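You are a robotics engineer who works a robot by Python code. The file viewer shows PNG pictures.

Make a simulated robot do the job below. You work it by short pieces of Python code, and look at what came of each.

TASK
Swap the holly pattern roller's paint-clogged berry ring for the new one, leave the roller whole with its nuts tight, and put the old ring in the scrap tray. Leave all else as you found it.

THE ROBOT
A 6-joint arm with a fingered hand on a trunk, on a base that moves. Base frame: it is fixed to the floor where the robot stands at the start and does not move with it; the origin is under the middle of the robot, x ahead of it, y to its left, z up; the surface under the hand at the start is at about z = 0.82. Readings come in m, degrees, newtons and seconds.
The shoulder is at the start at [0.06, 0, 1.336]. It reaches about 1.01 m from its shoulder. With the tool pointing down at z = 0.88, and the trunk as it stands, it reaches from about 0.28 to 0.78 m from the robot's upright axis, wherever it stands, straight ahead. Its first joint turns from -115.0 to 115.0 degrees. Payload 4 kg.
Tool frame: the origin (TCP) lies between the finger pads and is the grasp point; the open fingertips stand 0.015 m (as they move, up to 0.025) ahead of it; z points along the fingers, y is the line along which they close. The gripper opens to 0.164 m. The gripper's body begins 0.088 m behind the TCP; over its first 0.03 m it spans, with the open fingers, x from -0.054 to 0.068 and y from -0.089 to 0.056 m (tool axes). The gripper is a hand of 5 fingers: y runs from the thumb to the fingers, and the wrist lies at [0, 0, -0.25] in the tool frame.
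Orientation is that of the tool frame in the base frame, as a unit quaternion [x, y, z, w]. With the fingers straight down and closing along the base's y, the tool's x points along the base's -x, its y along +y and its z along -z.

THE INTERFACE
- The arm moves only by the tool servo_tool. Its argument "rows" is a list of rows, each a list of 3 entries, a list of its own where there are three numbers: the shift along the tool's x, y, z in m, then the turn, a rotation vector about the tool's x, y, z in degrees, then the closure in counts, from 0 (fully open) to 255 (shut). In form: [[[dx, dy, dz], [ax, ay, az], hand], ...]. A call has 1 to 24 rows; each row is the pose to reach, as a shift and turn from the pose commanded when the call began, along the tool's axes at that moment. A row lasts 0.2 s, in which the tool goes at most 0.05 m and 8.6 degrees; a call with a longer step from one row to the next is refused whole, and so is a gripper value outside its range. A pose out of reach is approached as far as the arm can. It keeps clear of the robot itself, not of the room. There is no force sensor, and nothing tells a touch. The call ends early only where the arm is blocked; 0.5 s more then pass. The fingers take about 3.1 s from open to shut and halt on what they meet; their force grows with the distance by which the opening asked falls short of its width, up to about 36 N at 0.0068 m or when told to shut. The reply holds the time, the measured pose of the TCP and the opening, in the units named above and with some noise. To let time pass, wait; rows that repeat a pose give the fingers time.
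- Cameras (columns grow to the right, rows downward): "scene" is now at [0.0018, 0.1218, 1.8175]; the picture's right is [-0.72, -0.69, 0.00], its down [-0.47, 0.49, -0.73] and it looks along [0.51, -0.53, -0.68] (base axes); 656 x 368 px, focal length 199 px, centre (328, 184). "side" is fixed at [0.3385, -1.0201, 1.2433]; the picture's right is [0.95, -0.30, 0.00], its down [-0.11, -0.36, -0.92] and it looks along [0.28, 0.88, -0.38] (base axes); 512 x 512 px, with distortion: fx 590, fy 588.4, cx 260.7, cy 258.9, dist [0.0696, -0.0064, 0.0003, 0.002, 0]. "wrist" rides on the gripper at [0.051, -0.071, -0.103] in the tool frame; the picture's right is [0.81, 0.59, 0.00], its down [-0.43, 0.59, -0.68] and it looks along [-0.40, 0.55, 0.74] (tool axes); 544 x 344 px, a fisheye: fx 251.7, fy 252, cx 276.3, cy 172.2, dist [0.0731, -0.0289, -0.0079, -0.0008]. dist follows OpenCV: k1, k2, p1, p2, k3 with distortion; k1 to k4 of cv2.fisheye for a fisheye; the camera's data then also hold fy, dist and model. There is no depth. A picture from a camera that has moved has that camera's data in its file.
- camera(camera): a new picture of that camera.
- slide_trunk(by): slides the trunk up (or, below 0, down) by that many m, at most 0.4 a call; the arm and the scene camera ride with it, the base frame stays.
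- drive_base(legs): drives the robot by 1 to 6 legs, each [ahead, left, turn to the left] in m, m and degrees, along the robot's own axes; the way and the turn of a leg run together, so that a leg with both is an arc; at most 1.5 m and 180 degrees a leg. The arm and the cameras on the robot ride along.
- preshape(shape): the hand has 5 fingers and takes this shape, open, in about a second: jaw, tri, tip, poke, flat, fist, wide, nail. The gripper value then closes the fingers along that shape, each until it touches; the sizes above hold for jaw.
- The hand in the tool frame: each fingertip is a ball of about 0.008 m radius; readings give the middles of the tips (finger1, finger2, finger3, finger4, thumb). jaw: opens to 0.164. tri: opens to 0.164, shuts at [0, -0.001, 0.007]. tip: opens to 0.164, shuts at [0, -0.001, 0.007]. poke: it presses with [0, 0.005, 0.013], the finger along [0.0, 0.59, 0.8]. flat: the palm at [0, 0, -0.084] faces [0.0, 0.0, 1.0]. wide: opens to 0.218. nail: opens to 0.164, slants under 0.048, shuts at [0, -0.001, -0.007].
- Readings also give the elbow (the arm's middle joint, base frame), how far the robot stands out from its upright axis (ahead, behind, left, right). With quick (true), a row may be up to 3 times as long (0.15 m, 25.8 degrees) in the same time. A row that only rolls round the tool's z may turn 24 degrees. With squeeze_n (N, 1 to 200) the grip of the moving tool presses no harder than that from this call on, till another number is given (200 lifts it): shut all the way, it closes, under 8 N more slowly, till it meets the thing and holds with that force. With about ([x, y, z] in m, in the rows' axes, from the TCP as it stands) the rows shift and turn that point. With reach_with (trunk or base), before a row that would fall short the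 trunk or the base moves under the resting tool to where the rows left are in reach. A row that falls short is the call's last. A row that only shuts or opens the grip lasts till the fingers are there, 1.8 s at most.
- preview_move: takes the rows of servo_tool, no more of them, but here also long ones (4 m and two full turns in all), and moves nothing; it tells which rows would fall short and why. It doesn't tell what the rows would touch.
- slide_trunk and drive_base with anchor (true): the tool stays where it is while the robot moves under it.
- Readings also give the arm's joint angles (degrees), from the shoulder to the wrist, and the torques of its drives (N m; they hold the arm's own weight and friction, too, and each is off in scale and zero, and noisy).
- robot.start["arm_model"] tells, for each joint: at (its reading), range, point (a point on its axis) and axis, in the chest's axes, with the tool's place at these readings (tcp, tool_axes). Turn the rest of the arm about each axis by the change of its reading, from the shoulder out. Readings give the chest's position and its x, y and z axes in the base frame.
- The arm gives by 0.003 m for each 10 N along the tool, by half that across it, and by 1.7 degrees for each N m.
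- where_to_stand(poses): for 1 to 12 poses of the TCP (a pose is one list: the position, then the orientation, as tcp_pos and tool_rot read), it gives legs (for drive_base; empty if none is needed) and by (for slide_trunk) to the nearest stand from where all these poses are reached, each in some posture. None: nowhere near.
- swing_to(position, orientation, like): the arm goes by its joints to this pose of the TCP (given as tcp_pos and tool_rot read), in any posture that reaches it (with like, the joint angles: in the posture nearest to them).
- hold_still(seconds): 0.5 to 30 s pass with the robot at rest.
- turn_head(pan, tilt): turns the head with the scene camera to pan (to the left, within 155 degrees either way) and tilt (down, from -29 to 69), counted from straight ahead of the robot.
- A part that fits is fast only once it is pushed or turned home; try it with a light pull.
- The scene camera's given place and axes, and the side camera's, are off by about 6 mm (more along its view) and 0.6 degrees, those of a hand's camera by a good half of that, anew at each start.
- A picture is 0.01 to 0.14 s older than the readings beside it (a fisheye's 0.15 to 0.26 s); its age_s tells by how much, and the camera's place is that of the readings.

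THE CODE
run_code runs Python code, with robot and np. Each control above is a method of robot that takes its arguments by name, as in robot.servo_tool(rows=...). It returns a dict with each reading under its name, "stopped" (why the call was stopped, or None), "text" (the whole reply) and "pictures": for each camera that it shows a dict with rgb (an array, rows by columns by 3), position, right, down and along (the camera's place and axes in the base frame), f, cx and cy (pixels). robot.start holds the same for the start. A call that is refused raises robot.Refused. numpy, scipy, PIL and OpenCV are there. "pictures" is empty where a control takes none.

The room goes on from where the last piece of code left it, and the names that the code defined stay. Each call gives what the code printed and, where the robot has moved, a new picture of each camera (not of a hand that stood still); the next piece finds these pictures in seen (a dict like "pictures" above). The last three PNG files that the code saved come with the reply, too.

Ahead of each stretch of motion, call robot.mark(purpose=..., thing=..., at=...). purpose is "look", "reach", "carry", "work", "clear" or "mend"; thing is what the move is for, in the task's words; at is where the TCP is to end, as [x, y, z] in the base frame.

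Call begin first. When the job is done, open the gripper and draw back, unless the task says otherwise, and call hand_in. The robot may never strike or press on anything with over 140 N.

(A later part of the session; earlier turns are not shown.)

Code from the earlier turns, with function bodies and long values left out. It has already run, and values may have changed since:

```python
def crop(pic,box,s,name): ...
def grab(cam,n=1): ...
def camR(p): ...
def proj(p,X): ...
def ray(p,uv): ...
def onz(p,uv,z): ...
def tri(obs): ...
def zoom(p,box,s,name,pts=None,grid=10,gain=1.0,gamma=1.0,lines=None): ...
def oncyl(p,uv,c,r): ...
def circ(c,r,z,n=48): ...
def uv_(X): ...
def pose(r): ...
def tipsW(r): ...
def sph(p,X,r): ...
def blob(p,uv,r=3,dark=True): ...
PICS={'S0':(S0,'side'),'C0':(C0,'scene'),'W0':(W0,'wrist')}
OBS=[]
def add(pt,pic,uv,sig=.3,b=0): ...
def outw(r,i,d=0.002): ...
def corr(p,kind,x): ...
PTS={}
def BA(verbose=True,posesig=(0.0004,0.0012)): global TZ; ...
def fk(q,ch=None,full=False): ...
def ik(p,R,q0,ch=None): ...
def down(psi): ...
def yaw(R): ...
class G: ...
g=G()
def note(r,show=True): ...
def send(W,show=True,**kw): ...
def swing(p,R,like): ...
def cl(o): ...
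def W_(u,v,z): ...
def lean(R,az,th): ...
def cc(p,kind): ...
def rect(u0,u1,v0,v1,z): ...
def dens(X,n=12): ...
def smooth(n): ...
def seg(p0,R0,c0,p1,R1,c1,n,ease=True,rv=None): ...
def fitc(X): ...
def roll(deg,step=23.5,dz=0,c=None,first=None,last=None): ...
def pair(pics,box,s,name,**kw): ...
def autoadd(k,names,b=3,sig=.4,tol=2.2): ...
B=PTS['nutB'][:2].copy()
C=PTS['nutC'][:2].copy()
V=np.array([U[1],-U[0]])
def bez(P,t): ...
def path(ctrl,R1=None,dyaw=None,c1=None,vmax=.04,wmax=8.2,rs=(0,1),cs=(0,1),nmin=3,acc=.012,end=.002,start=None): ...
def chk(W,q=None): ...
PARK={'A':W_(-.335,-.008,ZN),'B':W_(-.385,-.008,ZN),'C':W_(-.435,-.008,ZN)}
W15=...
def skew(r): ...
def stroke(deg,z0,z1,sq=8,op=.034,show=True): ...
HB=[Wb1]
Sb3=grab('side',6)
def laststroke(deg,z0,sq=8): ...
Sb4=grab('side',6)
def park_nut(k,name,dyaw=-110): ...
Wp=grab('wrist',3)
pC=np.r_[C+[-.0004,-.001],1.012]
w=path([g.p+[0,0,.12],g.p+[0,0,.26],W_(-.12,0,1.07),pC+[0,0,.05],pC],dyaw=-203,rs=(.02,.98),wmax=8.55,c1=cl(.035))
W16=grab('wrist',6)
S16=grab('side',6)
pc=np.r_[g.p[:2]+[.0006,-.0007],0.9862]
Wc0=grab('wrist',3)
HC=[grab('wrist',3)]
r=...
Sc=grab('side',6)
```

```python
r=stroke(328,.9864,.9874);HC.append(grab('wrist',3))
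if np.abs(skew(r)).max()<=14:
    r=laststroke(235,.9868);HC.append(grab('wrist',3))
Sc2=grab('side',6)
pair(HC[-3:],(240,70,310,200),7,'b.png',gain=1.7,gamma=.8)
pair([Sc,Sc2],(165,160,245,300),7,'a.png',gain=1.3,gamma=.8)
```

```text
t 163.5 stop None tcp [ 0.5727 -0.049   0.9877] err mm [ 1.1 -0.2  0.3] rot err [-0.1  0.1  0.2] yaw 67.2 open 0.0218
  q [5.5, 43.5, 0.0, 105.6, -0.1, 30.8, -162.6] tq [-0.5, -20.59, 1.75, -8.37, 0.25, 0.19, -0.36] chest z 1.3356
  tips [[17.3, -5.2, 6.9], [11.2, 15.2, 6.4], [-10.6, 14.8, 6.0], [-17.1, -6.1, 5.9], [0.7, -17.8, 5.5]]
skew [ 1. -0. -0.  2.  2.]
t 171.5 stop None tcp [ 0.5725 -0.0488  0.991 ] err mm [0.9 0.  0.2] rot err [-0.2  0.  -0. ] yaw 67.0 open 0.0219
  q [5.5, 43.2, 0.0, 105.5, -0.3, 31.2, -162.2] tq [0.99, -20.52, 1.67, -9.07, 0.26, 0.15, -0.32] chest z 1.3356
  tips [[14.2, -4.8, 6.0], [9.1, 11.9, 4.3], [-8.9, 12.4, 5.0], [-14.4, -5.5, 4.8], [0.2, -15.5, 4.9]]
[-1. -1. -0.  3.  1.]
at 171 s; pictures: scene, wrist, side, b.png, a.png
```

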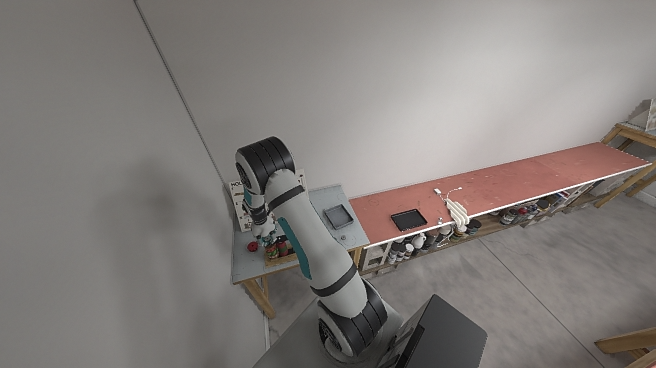

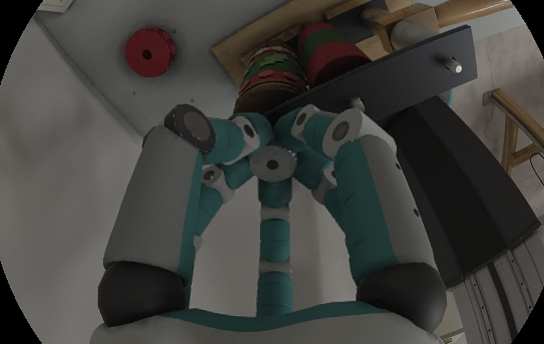

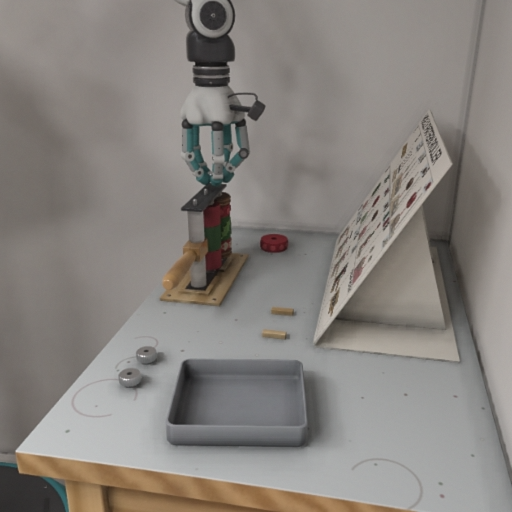

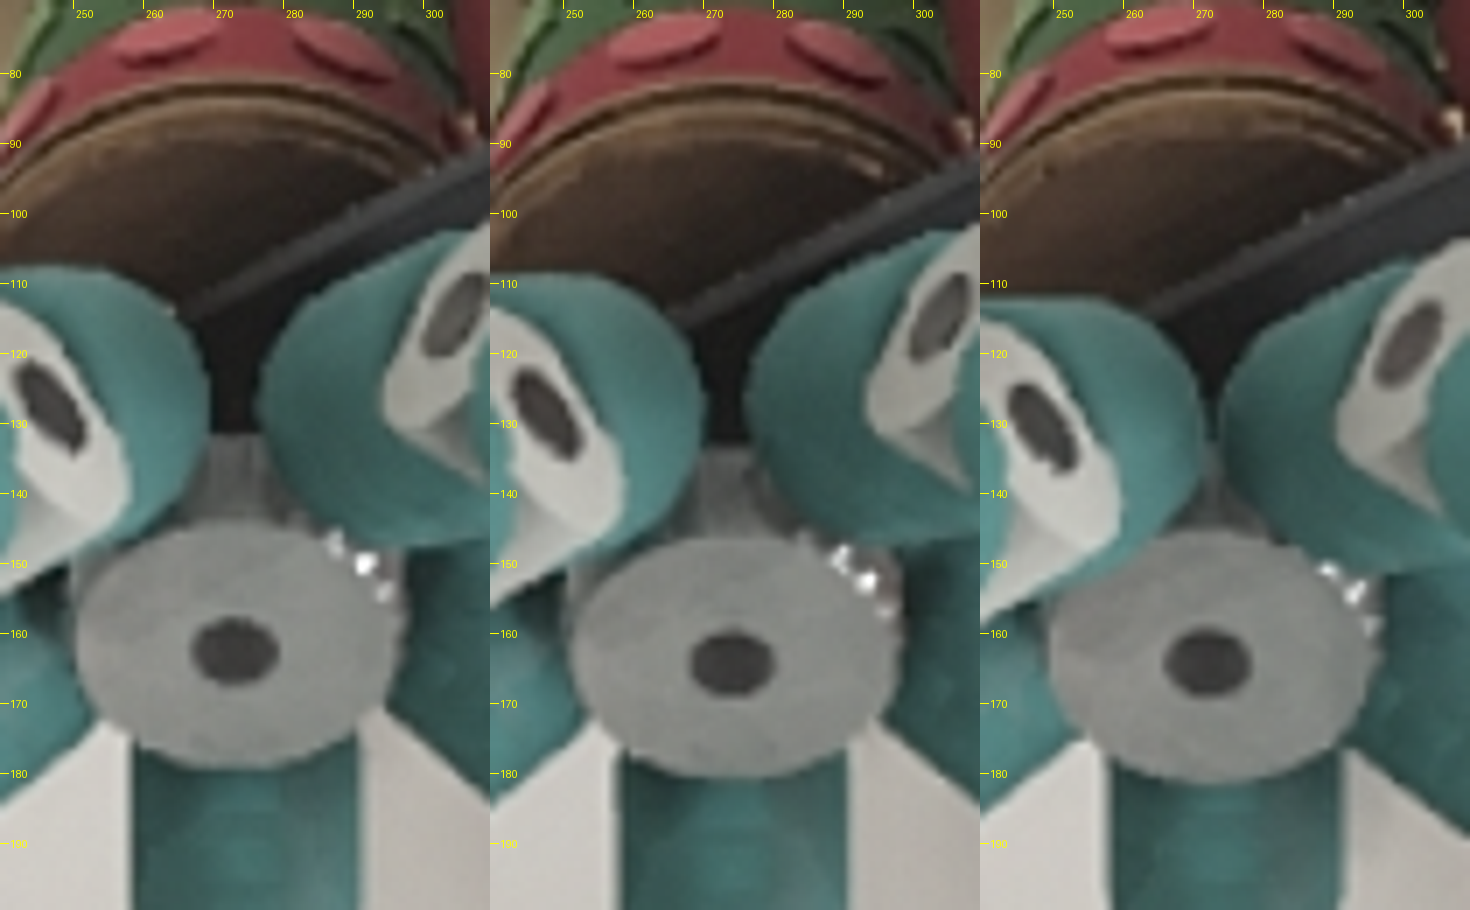

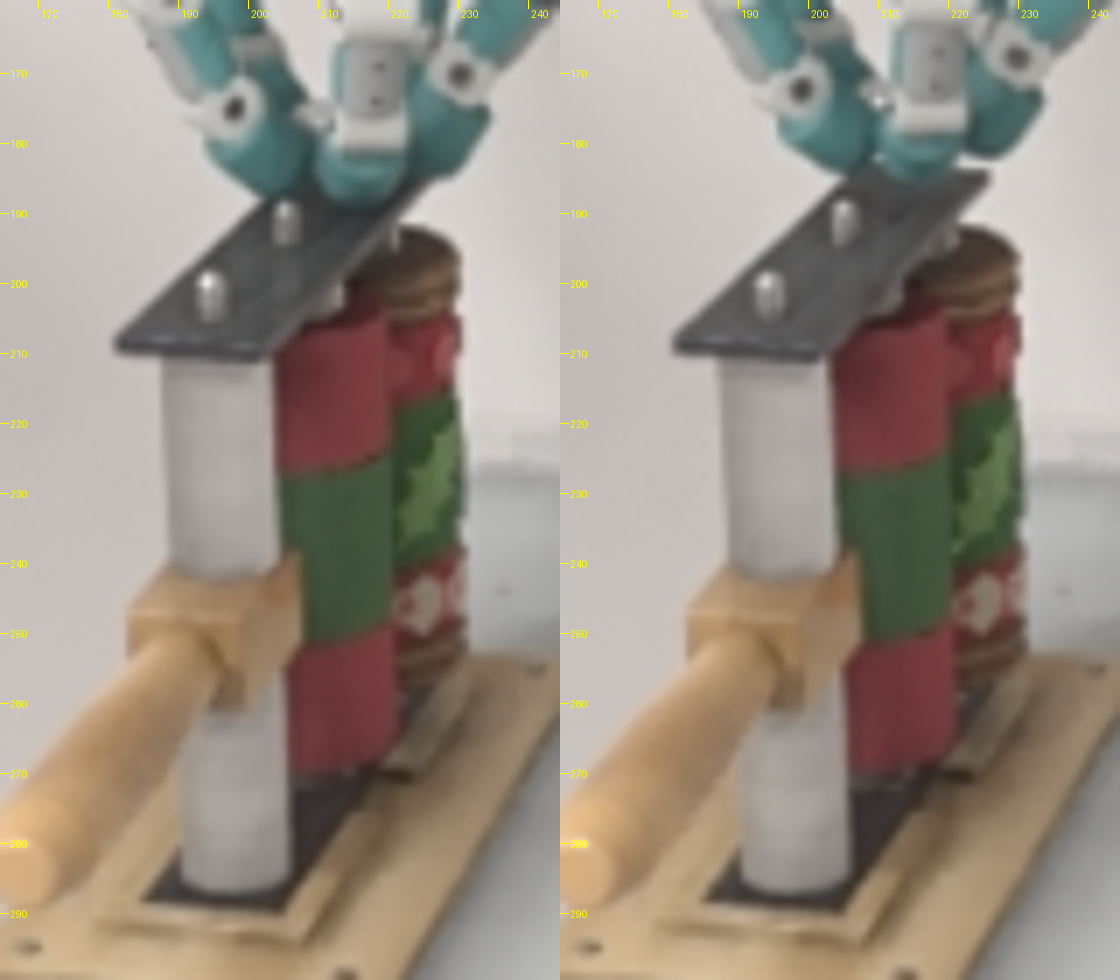

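```python
robot.mark(purpose='carry',thing='third nut',at=list(map(float,PARK['C'])))
p0=g.p.copy()
r=send([(p0+[0,0,z],g.R,255) for z in (.002,.005,.008)])
Sc3=grab('side',4);Wc3=grab('wrist',3)
d=np.abs(Sc3['avg'][225:292,185:232]-Sc2['avg'][225:292,185:232]).mean();print('roller change',d,blob(Wc3,(272,164),7))
if d<3 and abs(r['tcp_pos'][2]-g.p[2])<.0015:
    P_=PARK['C'];p0=g.p.copy()
    w=path([p0+[0,0,.09],W_(-.08,0,1.06),W_(-.33,0,1.04),P_+[0,0,.2],P_+[0,0,.1],P_],dyaw=-150,rs=(.04,.9));chk(w)
    r=send(w);Wp=grab('wrist',3);print(blob(Wp,(272,164),7))
Sx=grab('side',4)
zoom(Sx,(40,150,260,440),4,'a.png',gain=1.2)
```

```text
t 172.6 stop None tcp [ 0.5723 -0.0495  0.9985] err mm [ 0.7 -0.7 -0.3] rot err [-0.2  0.  -0.1] yaw 66.9 open 0.0219
  q [5.5, 42.1, 0.0, 106.0, -0.3, 31.9, -162.1] tq [0.62, -19.93, 2.18, -8.71, 0.24, 0.03, -0.37] chest z 1.3356
  tips [[14.2, -4.8, 6.0], [9.1, 11.9, 4.3], [-8.9, 12.4, 5.0], [-14.4, -5.5, 4.8], [0.2, -15.5, 4.9]]
roller change 0.6842737 (np.float64(272.29093765123497), np.float64(164.26202572117614))
rows 24 q min [   6.   31.    0.   94.   -0.   21. -163.] max [ 55.  65.   0. 116.   0.  36. -62.] end [ 55.  65.   0.  94.  -0.  21. -62.]
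t 178.5 stop None tcp [ 0.3562 -0.4244  0.8365] err mm [1.  0.3 0.3] rot err [0.2 0.2 0.2] yaw -82.8 open 0.0223
  q [55.2, 64.8, 0.0, 94.2, -0.2, 21.1, -62.3] tq [1.05, -22.3, 1.76, -6.75, 0.23, 0.11, -0.34] chest z 1.335
  tips [[14.2, -4.8, 6.0], [7.4, 11.4, 5.6], [-9.4, 11.8, 5.2], [-14.4, -5.5, 4.8], [0.2, -15.5, 4.9]]
(np.float64(271.08841006185327), np.float64(164.59649258717494))
at 179 s; pictures: scene, wrist, side, a.png
```

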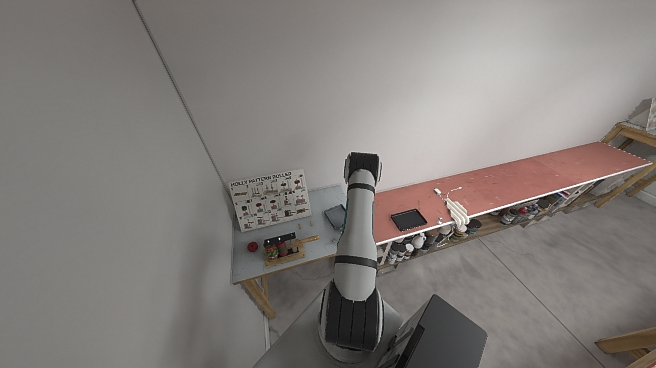

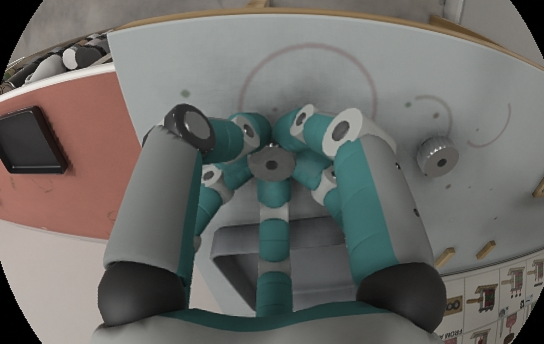

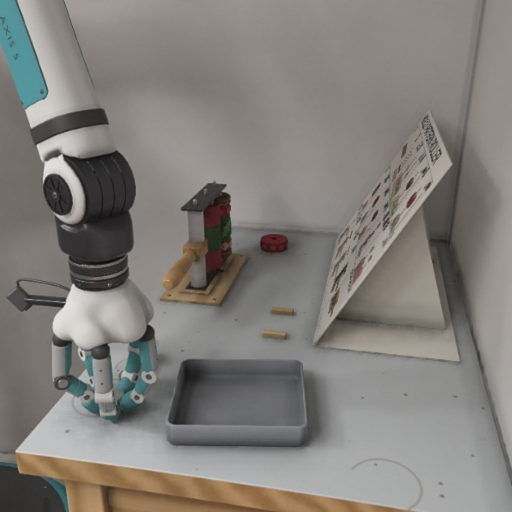

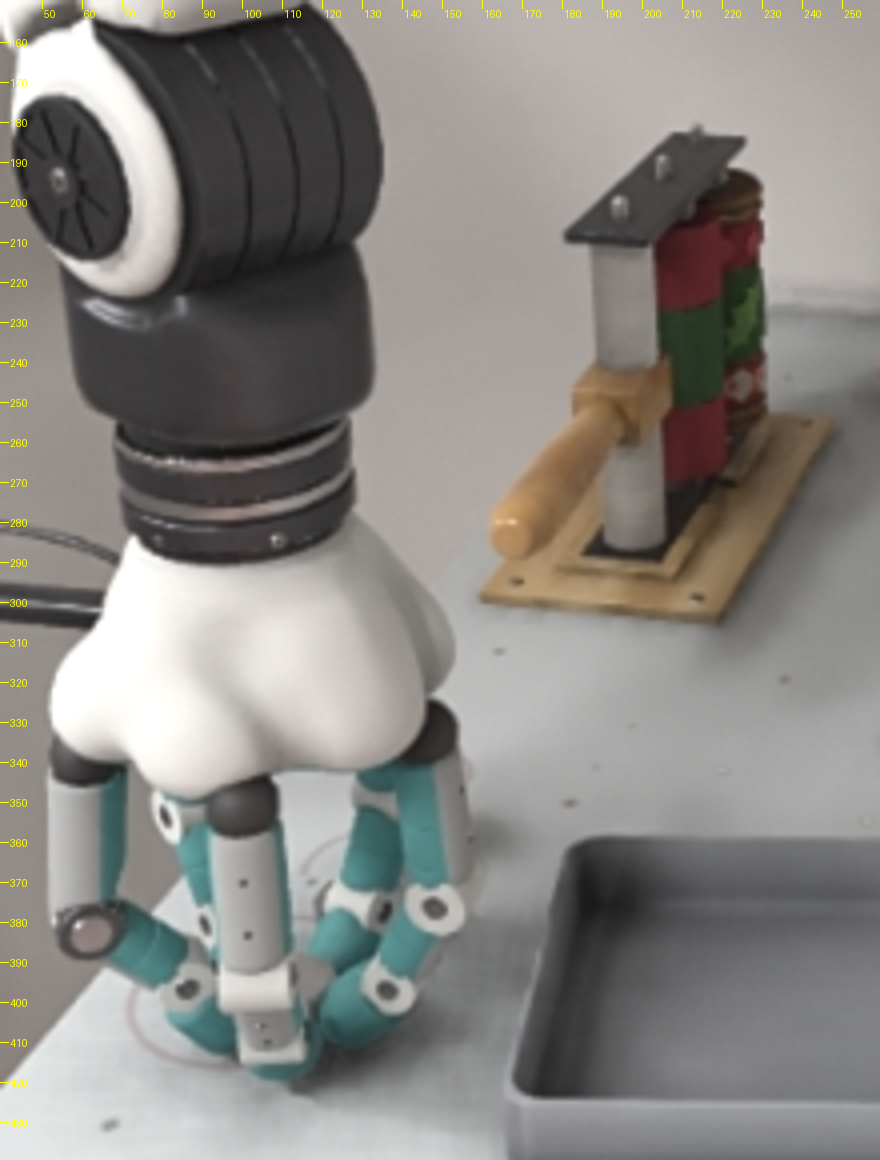

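```python
robot.mark(purpose='clear',thing='third nut',at=list(map(float,g.p+[0,0,.03])))
r=send([(g.p,g.R,cl(.036))],show=False)
WpC=grab('wrist',3);RpC=r
PSI=np.degrees(np.arctan2(V[1],V[0]))-90;print(PSI)
pP=W_(-.057,0,1.04)
robot.mark(purpose='reach',thing='top plate',at=list(map(float,W_(-.057,0,.974))))
w=path([g.p+[0,0,.12],g.p+[0,0,.26],W_(-.15,0,1.07),pP],R1=down(PSI),rs=(.1,.9),c1=0,cs=(.22,1));chk(w)
r=send(w,show=False)
r=note(robot.preshape(shape='tri'));g.c=0;R17=r
W17=grab('wrist',6);S17=grab('side',6)
zoom(S17,(60,30,330,440),3,'a.png',gain=1.2,grid=20)
zoom(W17,(0,0,544,344),2.5,'b.png',gain=1.4,gamma=.8,grid=20,pts=proj(cc(W17,'wrist'),list(PTS.values())))
```

```text
-118.75124644817028
rows 19 q min [ 11.  30.   0.  95.  -0.  21. -62.] max [ 55.  64.   0. 116.   0.  34.  18.] end [ 11.  35.   0. 111.   0.  34.  18.]
t 186.0 stop None tcp [ 0.544  -0.0963  1.0406] err mm [0.  0.8 0.6] rot err [-0.1  0.1  0.1] yaw -118.7 open 0.1642
  q [11.4, 34.8, 0.0, 111.1, 0.1, 34.1, 17.2] tq [-0.06, -18.5, 1.36, -8.47, 0.22, 0.2, -0.28] chest z 1.3363
  tips [[110.0, -35.4, -7.3], [53.2, 72.9, 7.4], [-52.8, 73.1, 7.4], [-110.6, -36.0, -8.8], [0.4, -89.2, 7.1]]
at 186 s; pictures: scene, wrist, side, a.png, b.png
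```

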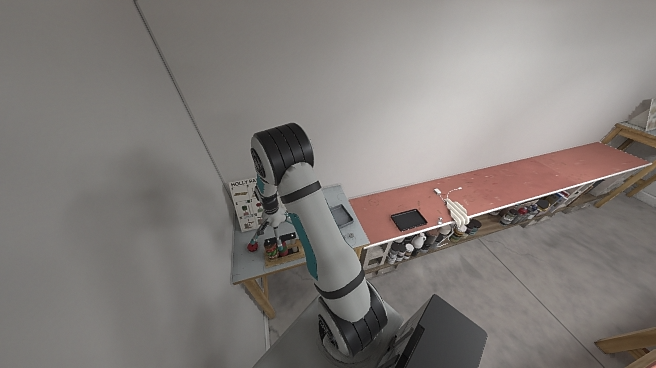

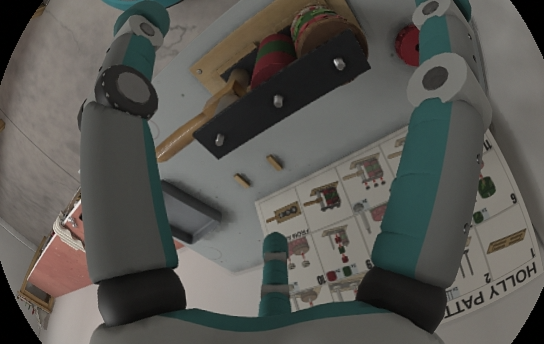

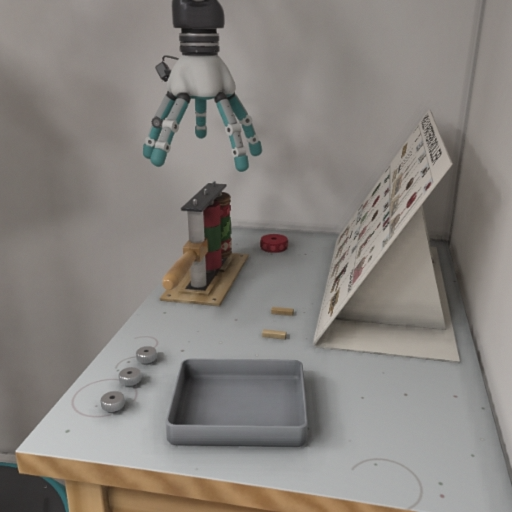

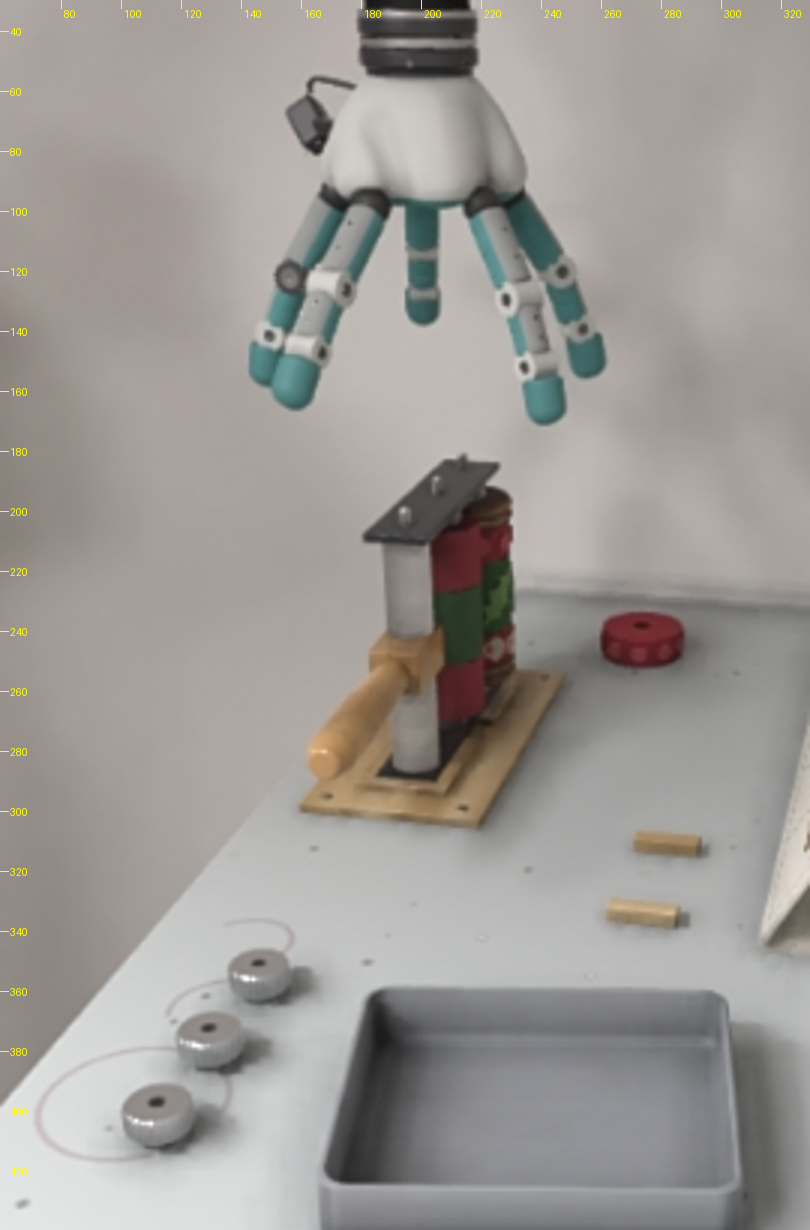

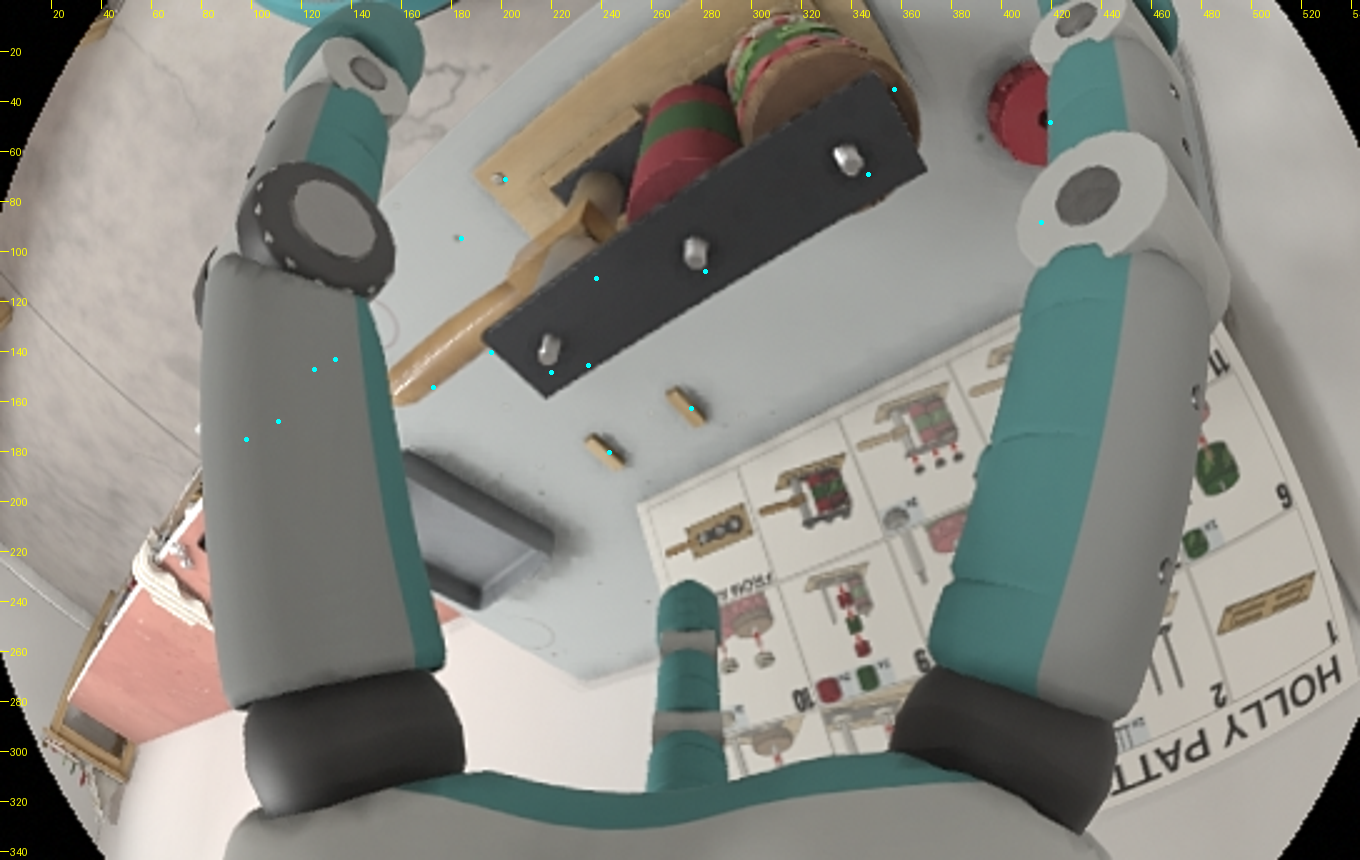

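```python
PICS['W17']=(W17,'wrist');PICS['W15']=(W15,'wrist');PICS['W16']=(W16,'wrist');PICS['S17']=(S17,'side')
add('scrNL','W17',(199.2,70.8),.4);add('t_green','W17',(182.3,94.5),.3,3);add('d1','W17',(274.3,162.3),.7);add('d2','W17',(241.5,180),.7);add('ring','W17',(417.3,47.3),1.)
add('scrFR','W15',(197.5,16),.4);add('scrNR','W15',(365.5,42),.4);add('t_s6','W15',(143.5,35),.3,4);add('t_s1','W15',(411.3,15.3),.3,4);add('nutB','W15',(275,133),.5,6)
add('scrFR','W16',(248.3,15.3),.4);add('scrNR','W16',(402.3,63.3),.4);add('scrFL','W16',(235.5,77),.4);add('t_s6','W16',(184.7,26),.3,4);add('nutC','W16',(274.8,131.6),.8)
CS=BA(False)
for n in('nutA','nutB','nutC','ring','d1','d2'):print(n,PTS[n],uv_(PTS[n]))
zoom(W17,(180,15,380,190),7,'a.png',gain=2.0,gamma=.7)
zoom(S17,(170,170,240,225),16,'b.png',gain=1.3,gamma=.7)
im=zoom(W17,(245,130,544,330),5,'c.png',gain=1.4,grid=0).rotate(155,expand=True);im.save('c.png')
```

```text
big t_s4 S0 [0.3972 0.8092]
  big t_s1 W15 [15.3438 44.0257]
cost 432.7090985759621 276 TZ 0.818555666911115 0.0007623233153331102
side [ 9.224   0.1216 -3.6569] [ 0.0846 -0.2196 -0.1515] sd [1.9 1.4 2.1]
scene [-1.1363 -5.4951 -0.0622] [-0.0612  0.1067 -0.0471] sd [4.6 5.  5.6]
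wrist [ 0.3094 -0.5947 -0.1064] [ 0.1517 -0.1116 -0.0978] sd [0.7 0.6 0.7]
nutA [ 0.5166 -0.1467  0.9842] [-0.1136 -0.0001]
nutB [ 0.5457 -0.0941  0.9844] [-0.0536  0.    ]
nutC [ 0.5712 -0.0483  0.9841] [-0.0011  0.0004]
ring [ 0.6984 -0.0004  0.8389] [0.102  0.0889]
d1 [ 0.6225 -0.2656  0.8224] [-0.167   0.1499]
d2 [ 0.5873 -0.3286  0.8223] [-0.2392  0.1493]
at 186 s; pictures: a.png, b.png, c.png
```

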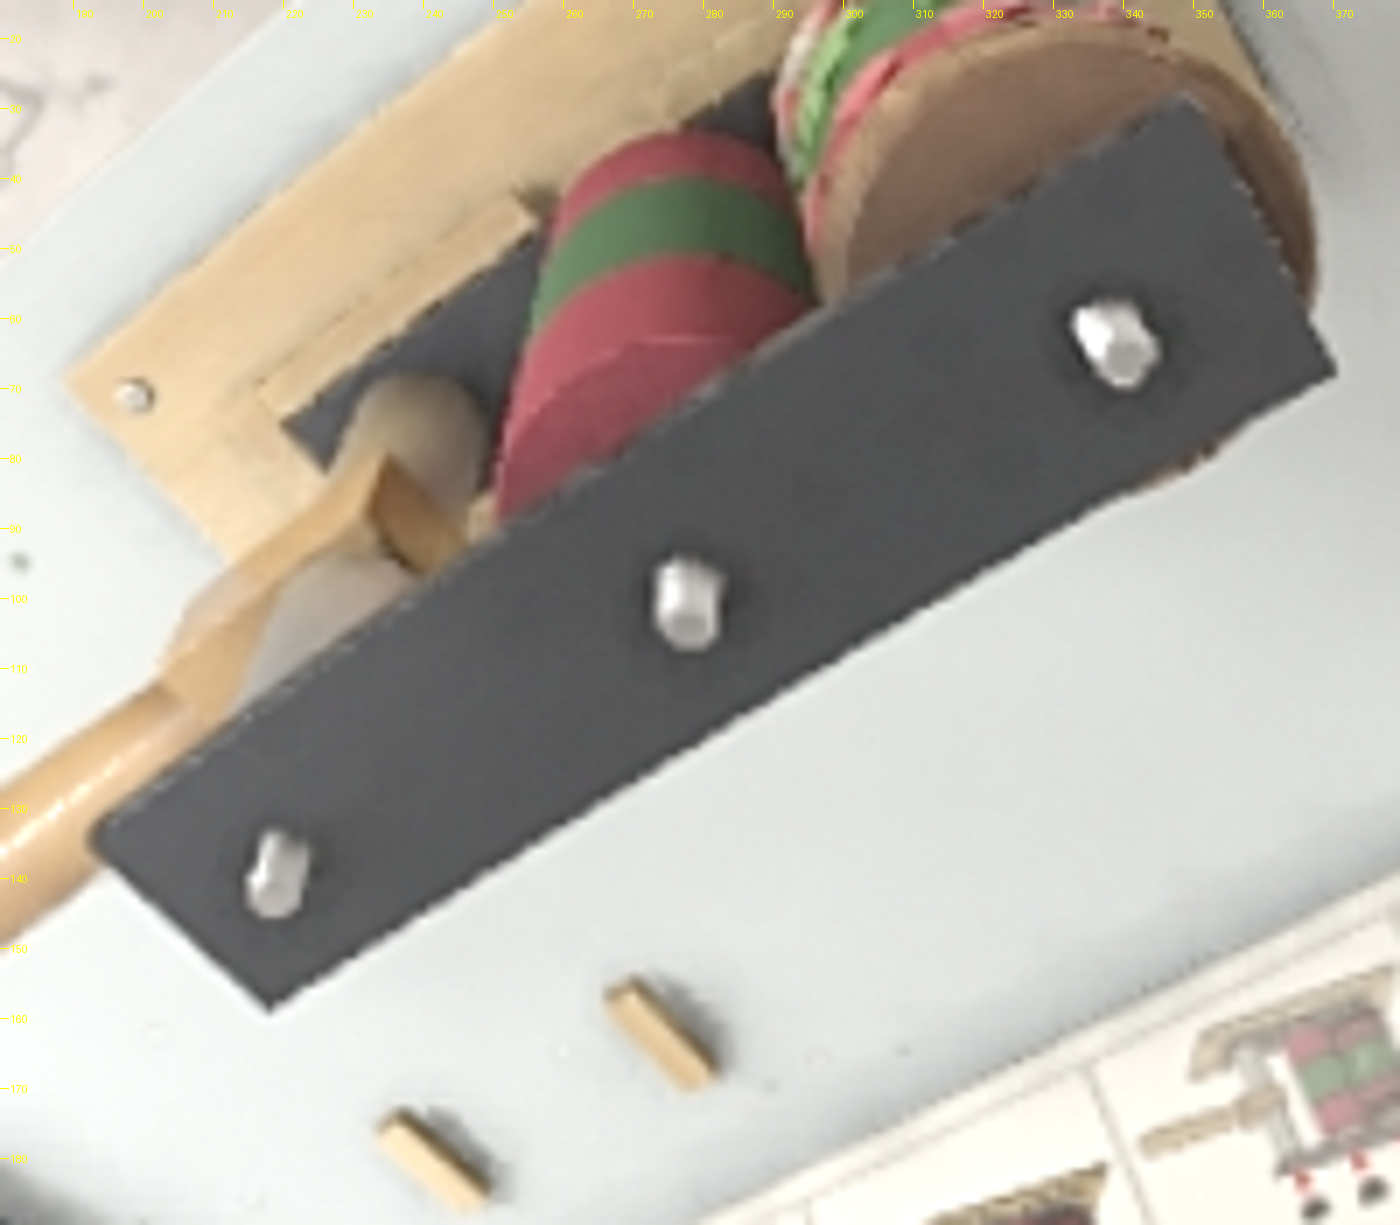

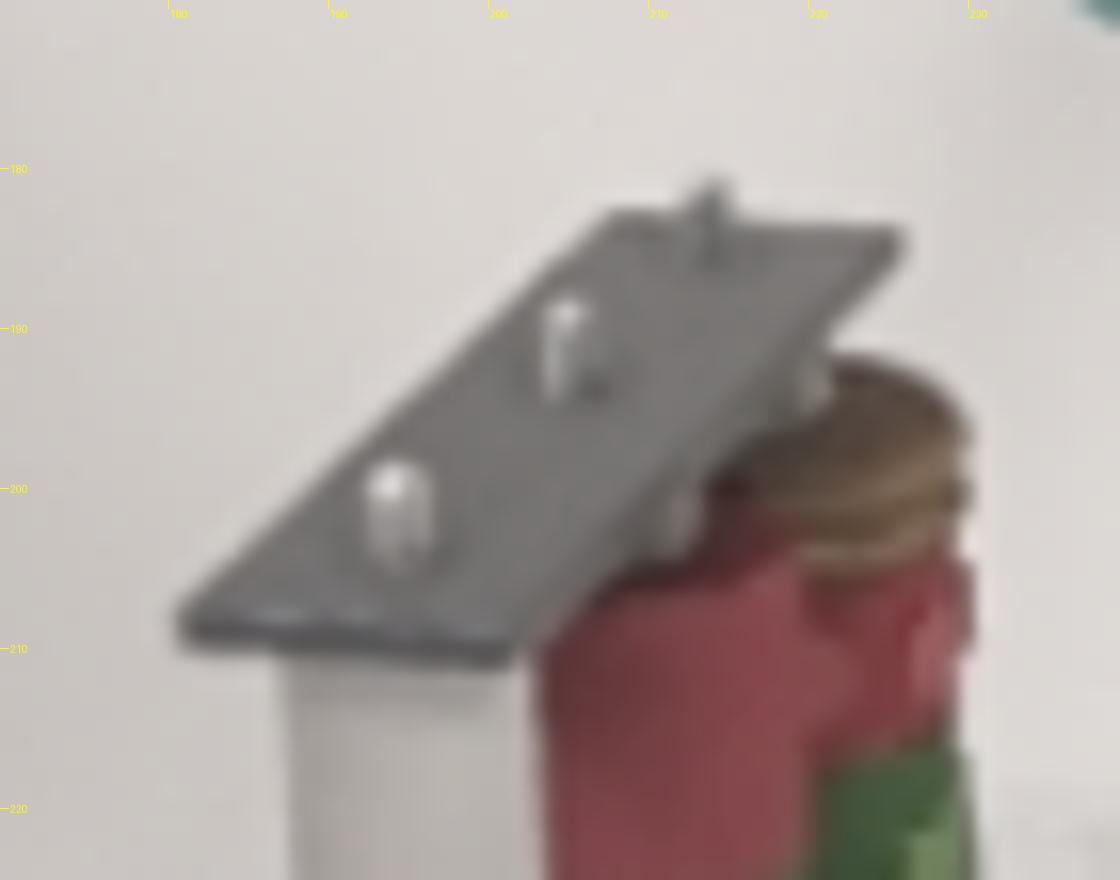

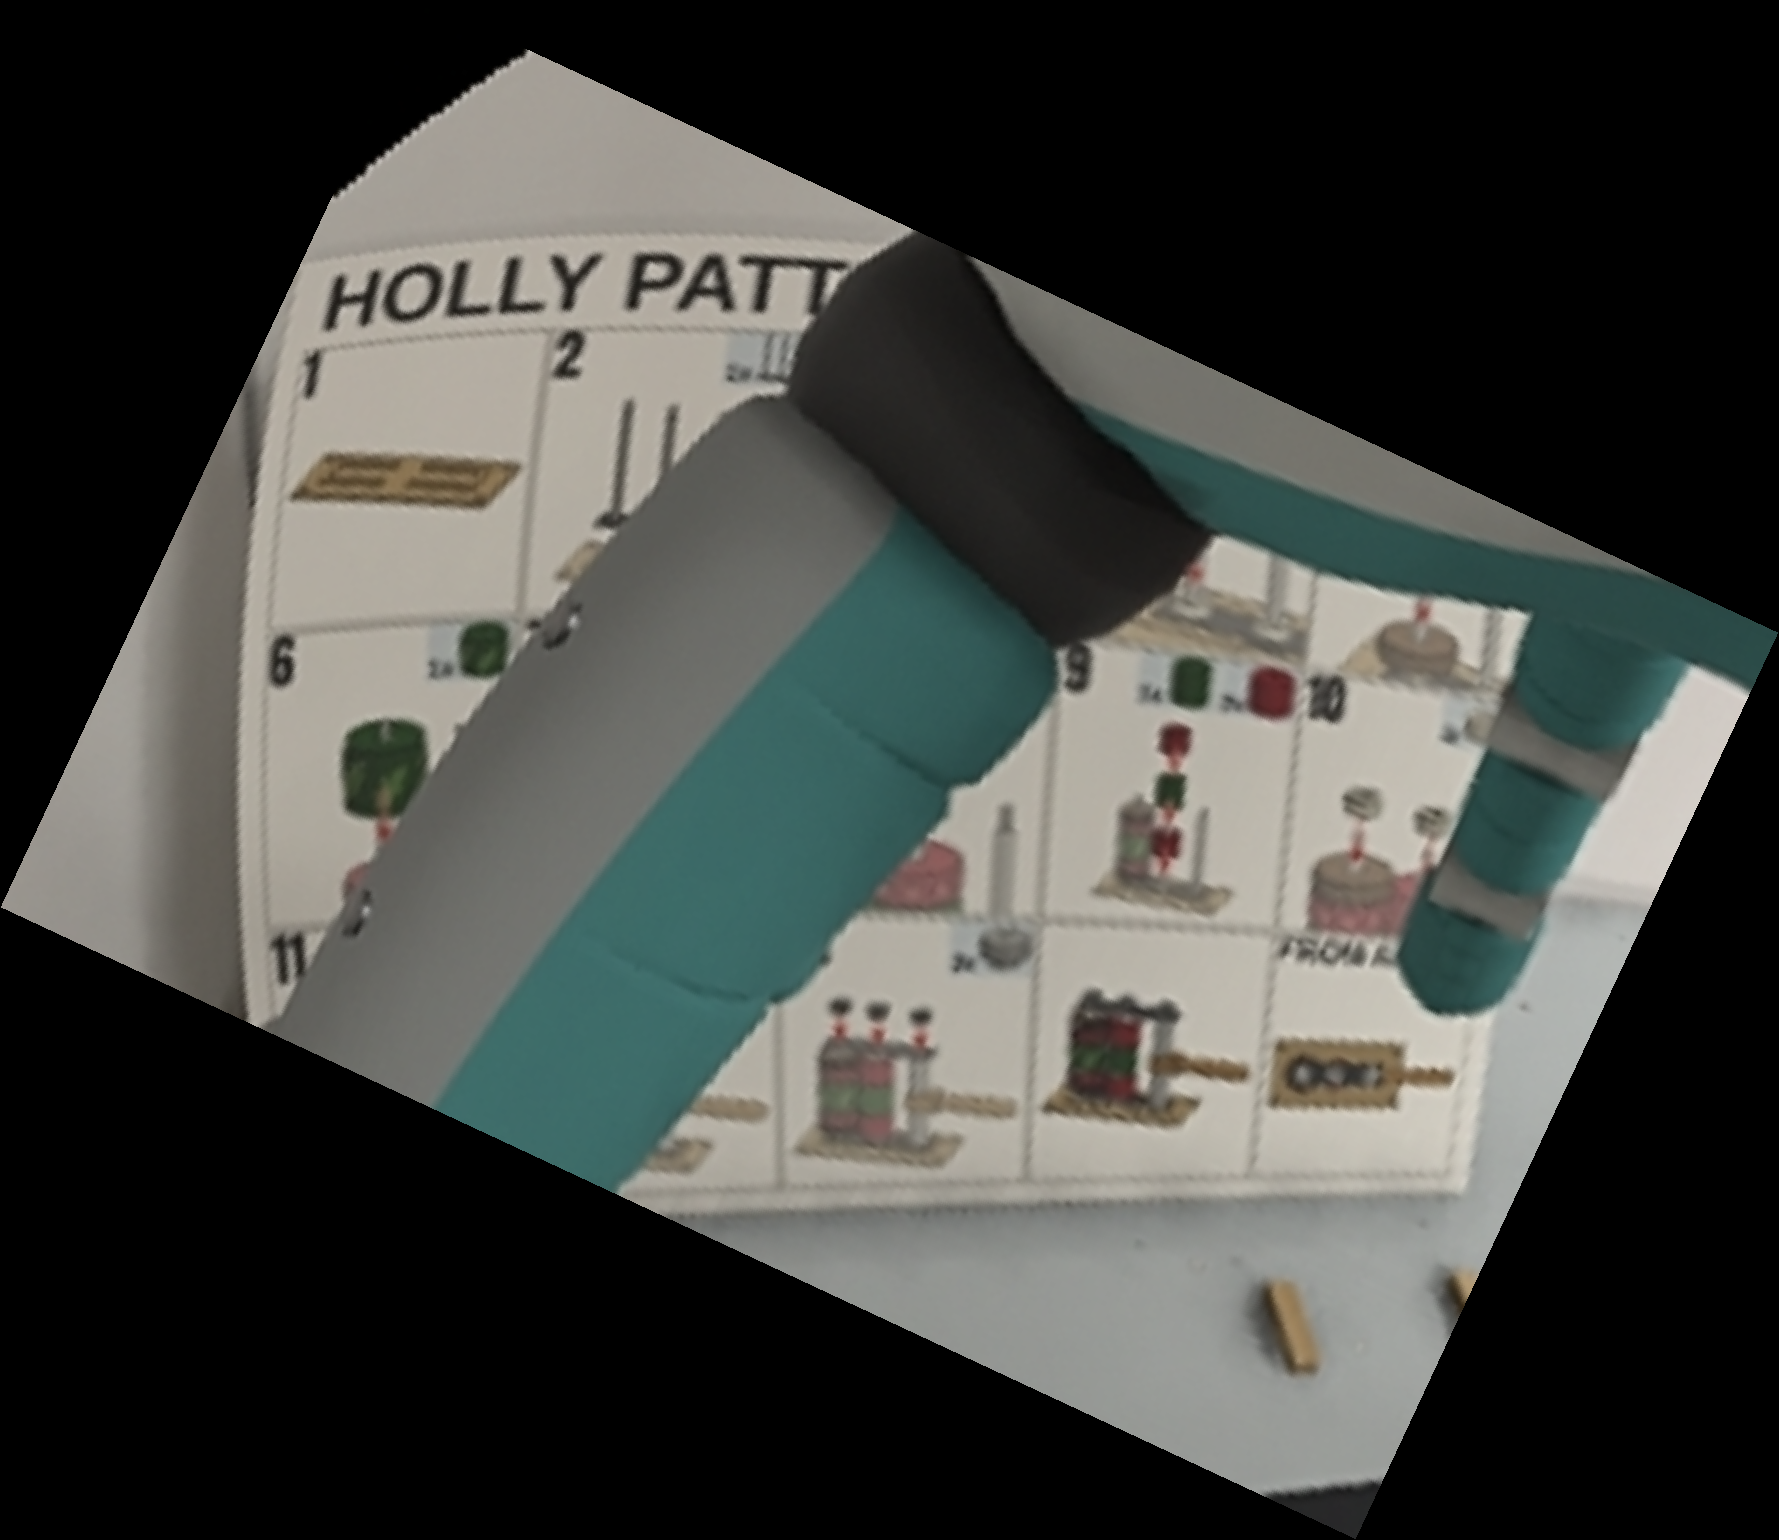

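```python
OBS[:]=[(('t_red',)+o[1:]) if (o[0]=='t_s1' and o[1]=='W15') else o for o in OBS]
for n,w,s in [('sA',(217.2,142.8),(194.3,198.9)),('sB',(278.1,104.8),(205,188.6)),('sC',(340.3,66.4),(213.8,180.7))]:
    add(n,'W17',w,.3);add(n,'S17',s,.4)
for n,w,s in [('pAR',(216.4,159),(201.3,208.7)),('pAL',(190.7,135),(180.6,207.7)),('pCR',(370.5,67.7),(225.8,183.8)),('pCL',(349.3,28.8),(207.6,182.6))]:
    add(n,'W17',w,.5);add(n,'S17',s,.5)
CS=BA(False)
for n in('nutA','nutB','nutC','sA','sB','sC','pAR','pAL','pCR','pCL','ring','d1','d2'):print(n,PTS[n],uv_(PTS[n]))
cs=CS['S17']
print('inker top',oncyl(cs,(210,205.3),B,.024)[0], 'via wrist',oncyl(CS['W17'],(277,63),B,.024)[0])
for n,px in [('r1a',(271,307)),('r1b',(293,308.7)),('r2a',(262,329.5)),('r2b',(286,331.5))]:print(n,uv_(onz(cs,px,.8265)))
zoom(S17,(255,295,305,345),20,'a.png',gain=1.2,lines=[proj(cs,dens(rect(u-.004,u+.004,.1325,.1675,z))) for u in (-.167,-.2392) for z in (.8186,.8266)])
```

```text
big t_s4 S0 [0.3706 0.7936]
cost 40.61601482884112 304 TZ 0.8190353628868569 0.0007243254543654756
side [ 8.5742 -0.1007 -2.18  ] [ 0.0789 -0.2429 -0.117 ] sd [1.9 1.3 2. ]
scene [-0.6343 -5.3246  0.0154] [-0.0765  0.1394 -0.0327] sd [4.6 5.  5.5]
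wrist [ 0.7259 -0.2943  0.1691] [ 0.1095 -0.0506 -0.0271] sd [0.6 0.6 0.7]
nutA [ 0.5164 -0.1468  0.9844] [-0.1138 -0.0003]
nutB [ 0.5454 -0.0941  0.9844] [-0.0537 -0.0002]
nutC [ 0.5709 -0.0483  0.9843] [-0.0013  0.0001]
sA [ 0.5158 -0.1468  0.9772] [-0.1142 -0.0008]
sB [ 0.546  -0.0946  0.9776] [-0.0539  0.0006]
sC [ 0.5711 -0.0492  0.9772] [-0.002   0.0007]
pAR [ 0.521  -0.1719  0.9683] [-0.1336  0.0158]
pAL [ 0.4924 -0.1557  0.9679] [-0.1332 -0.0171]
pCR [ 0.595  -0.0406  0.9677] [0.0171 0.0175]
pCL [ 0.5655 -0.0246  0.9679] [ 0.0169 -0.016 ]
ring [ 0.6982 -0.0004  0.8392] [0.102  0.0887]
d1 [ 0.6224 -0.2654  0.8229] [-0.1668  0.1497]
d2 [ 0.5872 -0.3284  0.8227] [-0.239   0.1491]
inker top [ 0.5479 -0.1169  0.955 ] via wrist [ 0.5345 -0.072   0.9588]
r1a [-0.1652  0.1318]
r1b [-0.1643  0.1659]
r2a [-0.2369  0.1316]
r2b [-0.236   0.1661]
at 186 s; pictures: a.png
```

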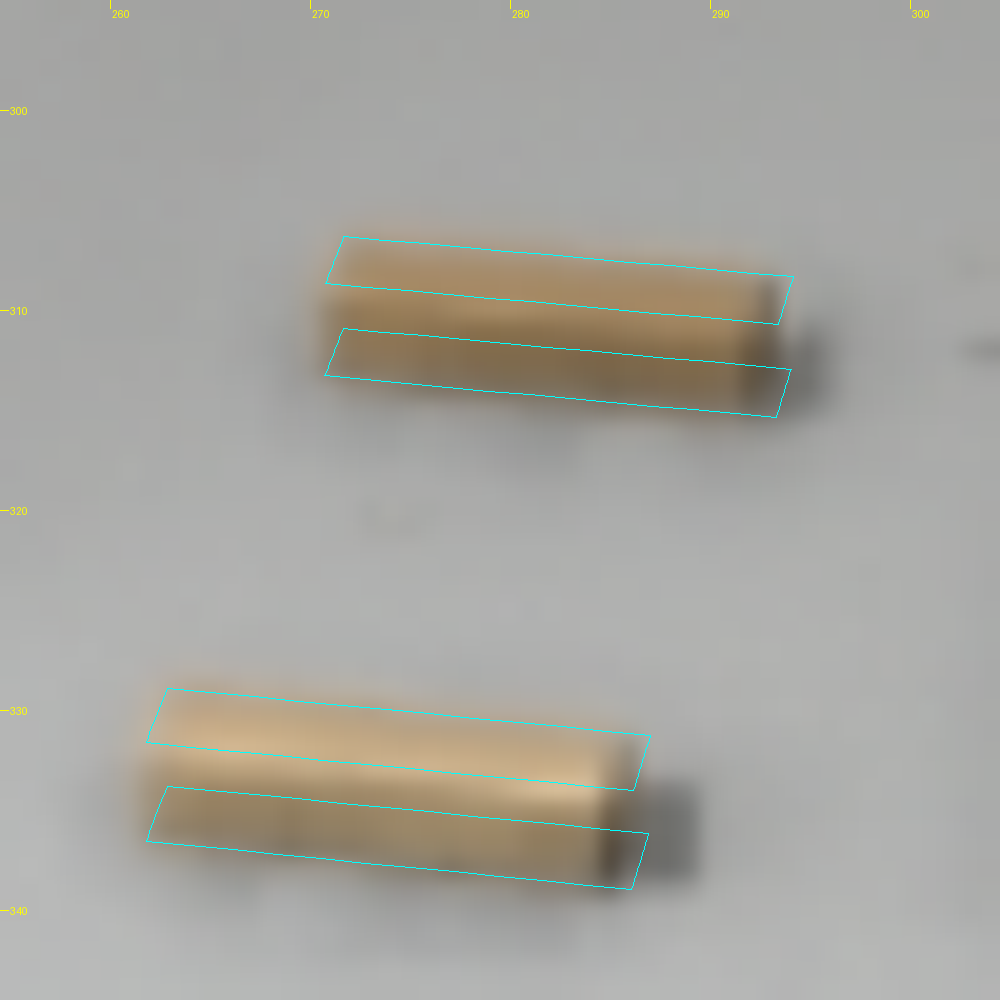

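```python
A=PTS['sA'][:2].copy();B=PTS['sB'][:2].copy();C=PTS['sC'][:2].copy()
U=(C-A)/np.linalg.norm(C-A);V=np.array([U[1],-U[0]]);PSI=np.degrees(np.arctan2(V[1],V[0]))-90+0.15
print(PSI,[uv_(PTS[n]) for n in ('pAR','pAL','pCR','pCL','d1','d2','ring')])
PG=W_(-.0562,.0022,.9738)
robot.mark(purpose='reach',thing='top plate',at=list(map(float,PG)))
w=seg(g.p,g.R,0,PG+[0,0,.022],down(PSI),cl(.05),11,ease=False)
w+=path([PG],start=w[-1],vmax=.01)
r=send(w);W18=grab('wrist',4);S18=grab('side',4)
r=send([(g.p,g.R,255)],squeeze_n=10);R19=r
W19=grab('wrist',6);S19=grab('side',6)
pair([W18,W19],(170,70,380,250),3.5,'b.png',gain=2,gamma=.7)
pair([S18,S19],(160,150,250,240),8,'a.png',gain=1.3,gamma=.8)
```

```text
-119.35999815261512 [array([-0.1314,  0.0169]), array([-0.1315, -0.016 ]), array([0.0193, 0.0166]), array([ 0.0187, -0.0169]), array([-0.1628,  0.1512]), array([-0.235 ,  0.1515]), array([0.1051, 0.0866])]
t 189.4 stop None tcp [ 0.5455 -0.1001  0.9741] err mm [ 0.2 -0.9  0.3] rot err [-0.  -0.   0.2] yaw -119.2 open 0.0498
  q [11.7, 43.6, 0.0, 108.7, 0.0, 27.7, 17.5] tq [0.88, -20.2, 1.72, -7.07, 0.26, 0.04, -0.35] chest z 1.3363
  tips [[111.2, -36.2, -9.2], [18.8, 27.3, 6.6], [-18.5, 27.2, 6.5], [-110.6, -36.0, -8.8], [0.5, -33.6, 7.2]]
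t 190.9 stop None tcp [ 0.5453 -0.1001  0.9739] err mm [ 0.  -0.9  0.1] rot err [-0.  -0.   0.2] yaw -119.2 open 0.0349
  q [11.7, 43.6, 0.0, 108.7, 0.0, 27.6, 17.5] tq [1.05, -20.48, 1.36, -7.03, 0.2, 0.05, -0.38] chest z 1.3363
  tips [[104.3, -33.8, -3.6], [13.9, 21.3, 6.2], [-13.6, 21.0, 5.9], [-103.6, -32.9, -2.1], [-0.8, -24.8, 5.8]]
at 191 s; pictures: scene, wrist, side, b.png, a.png
```

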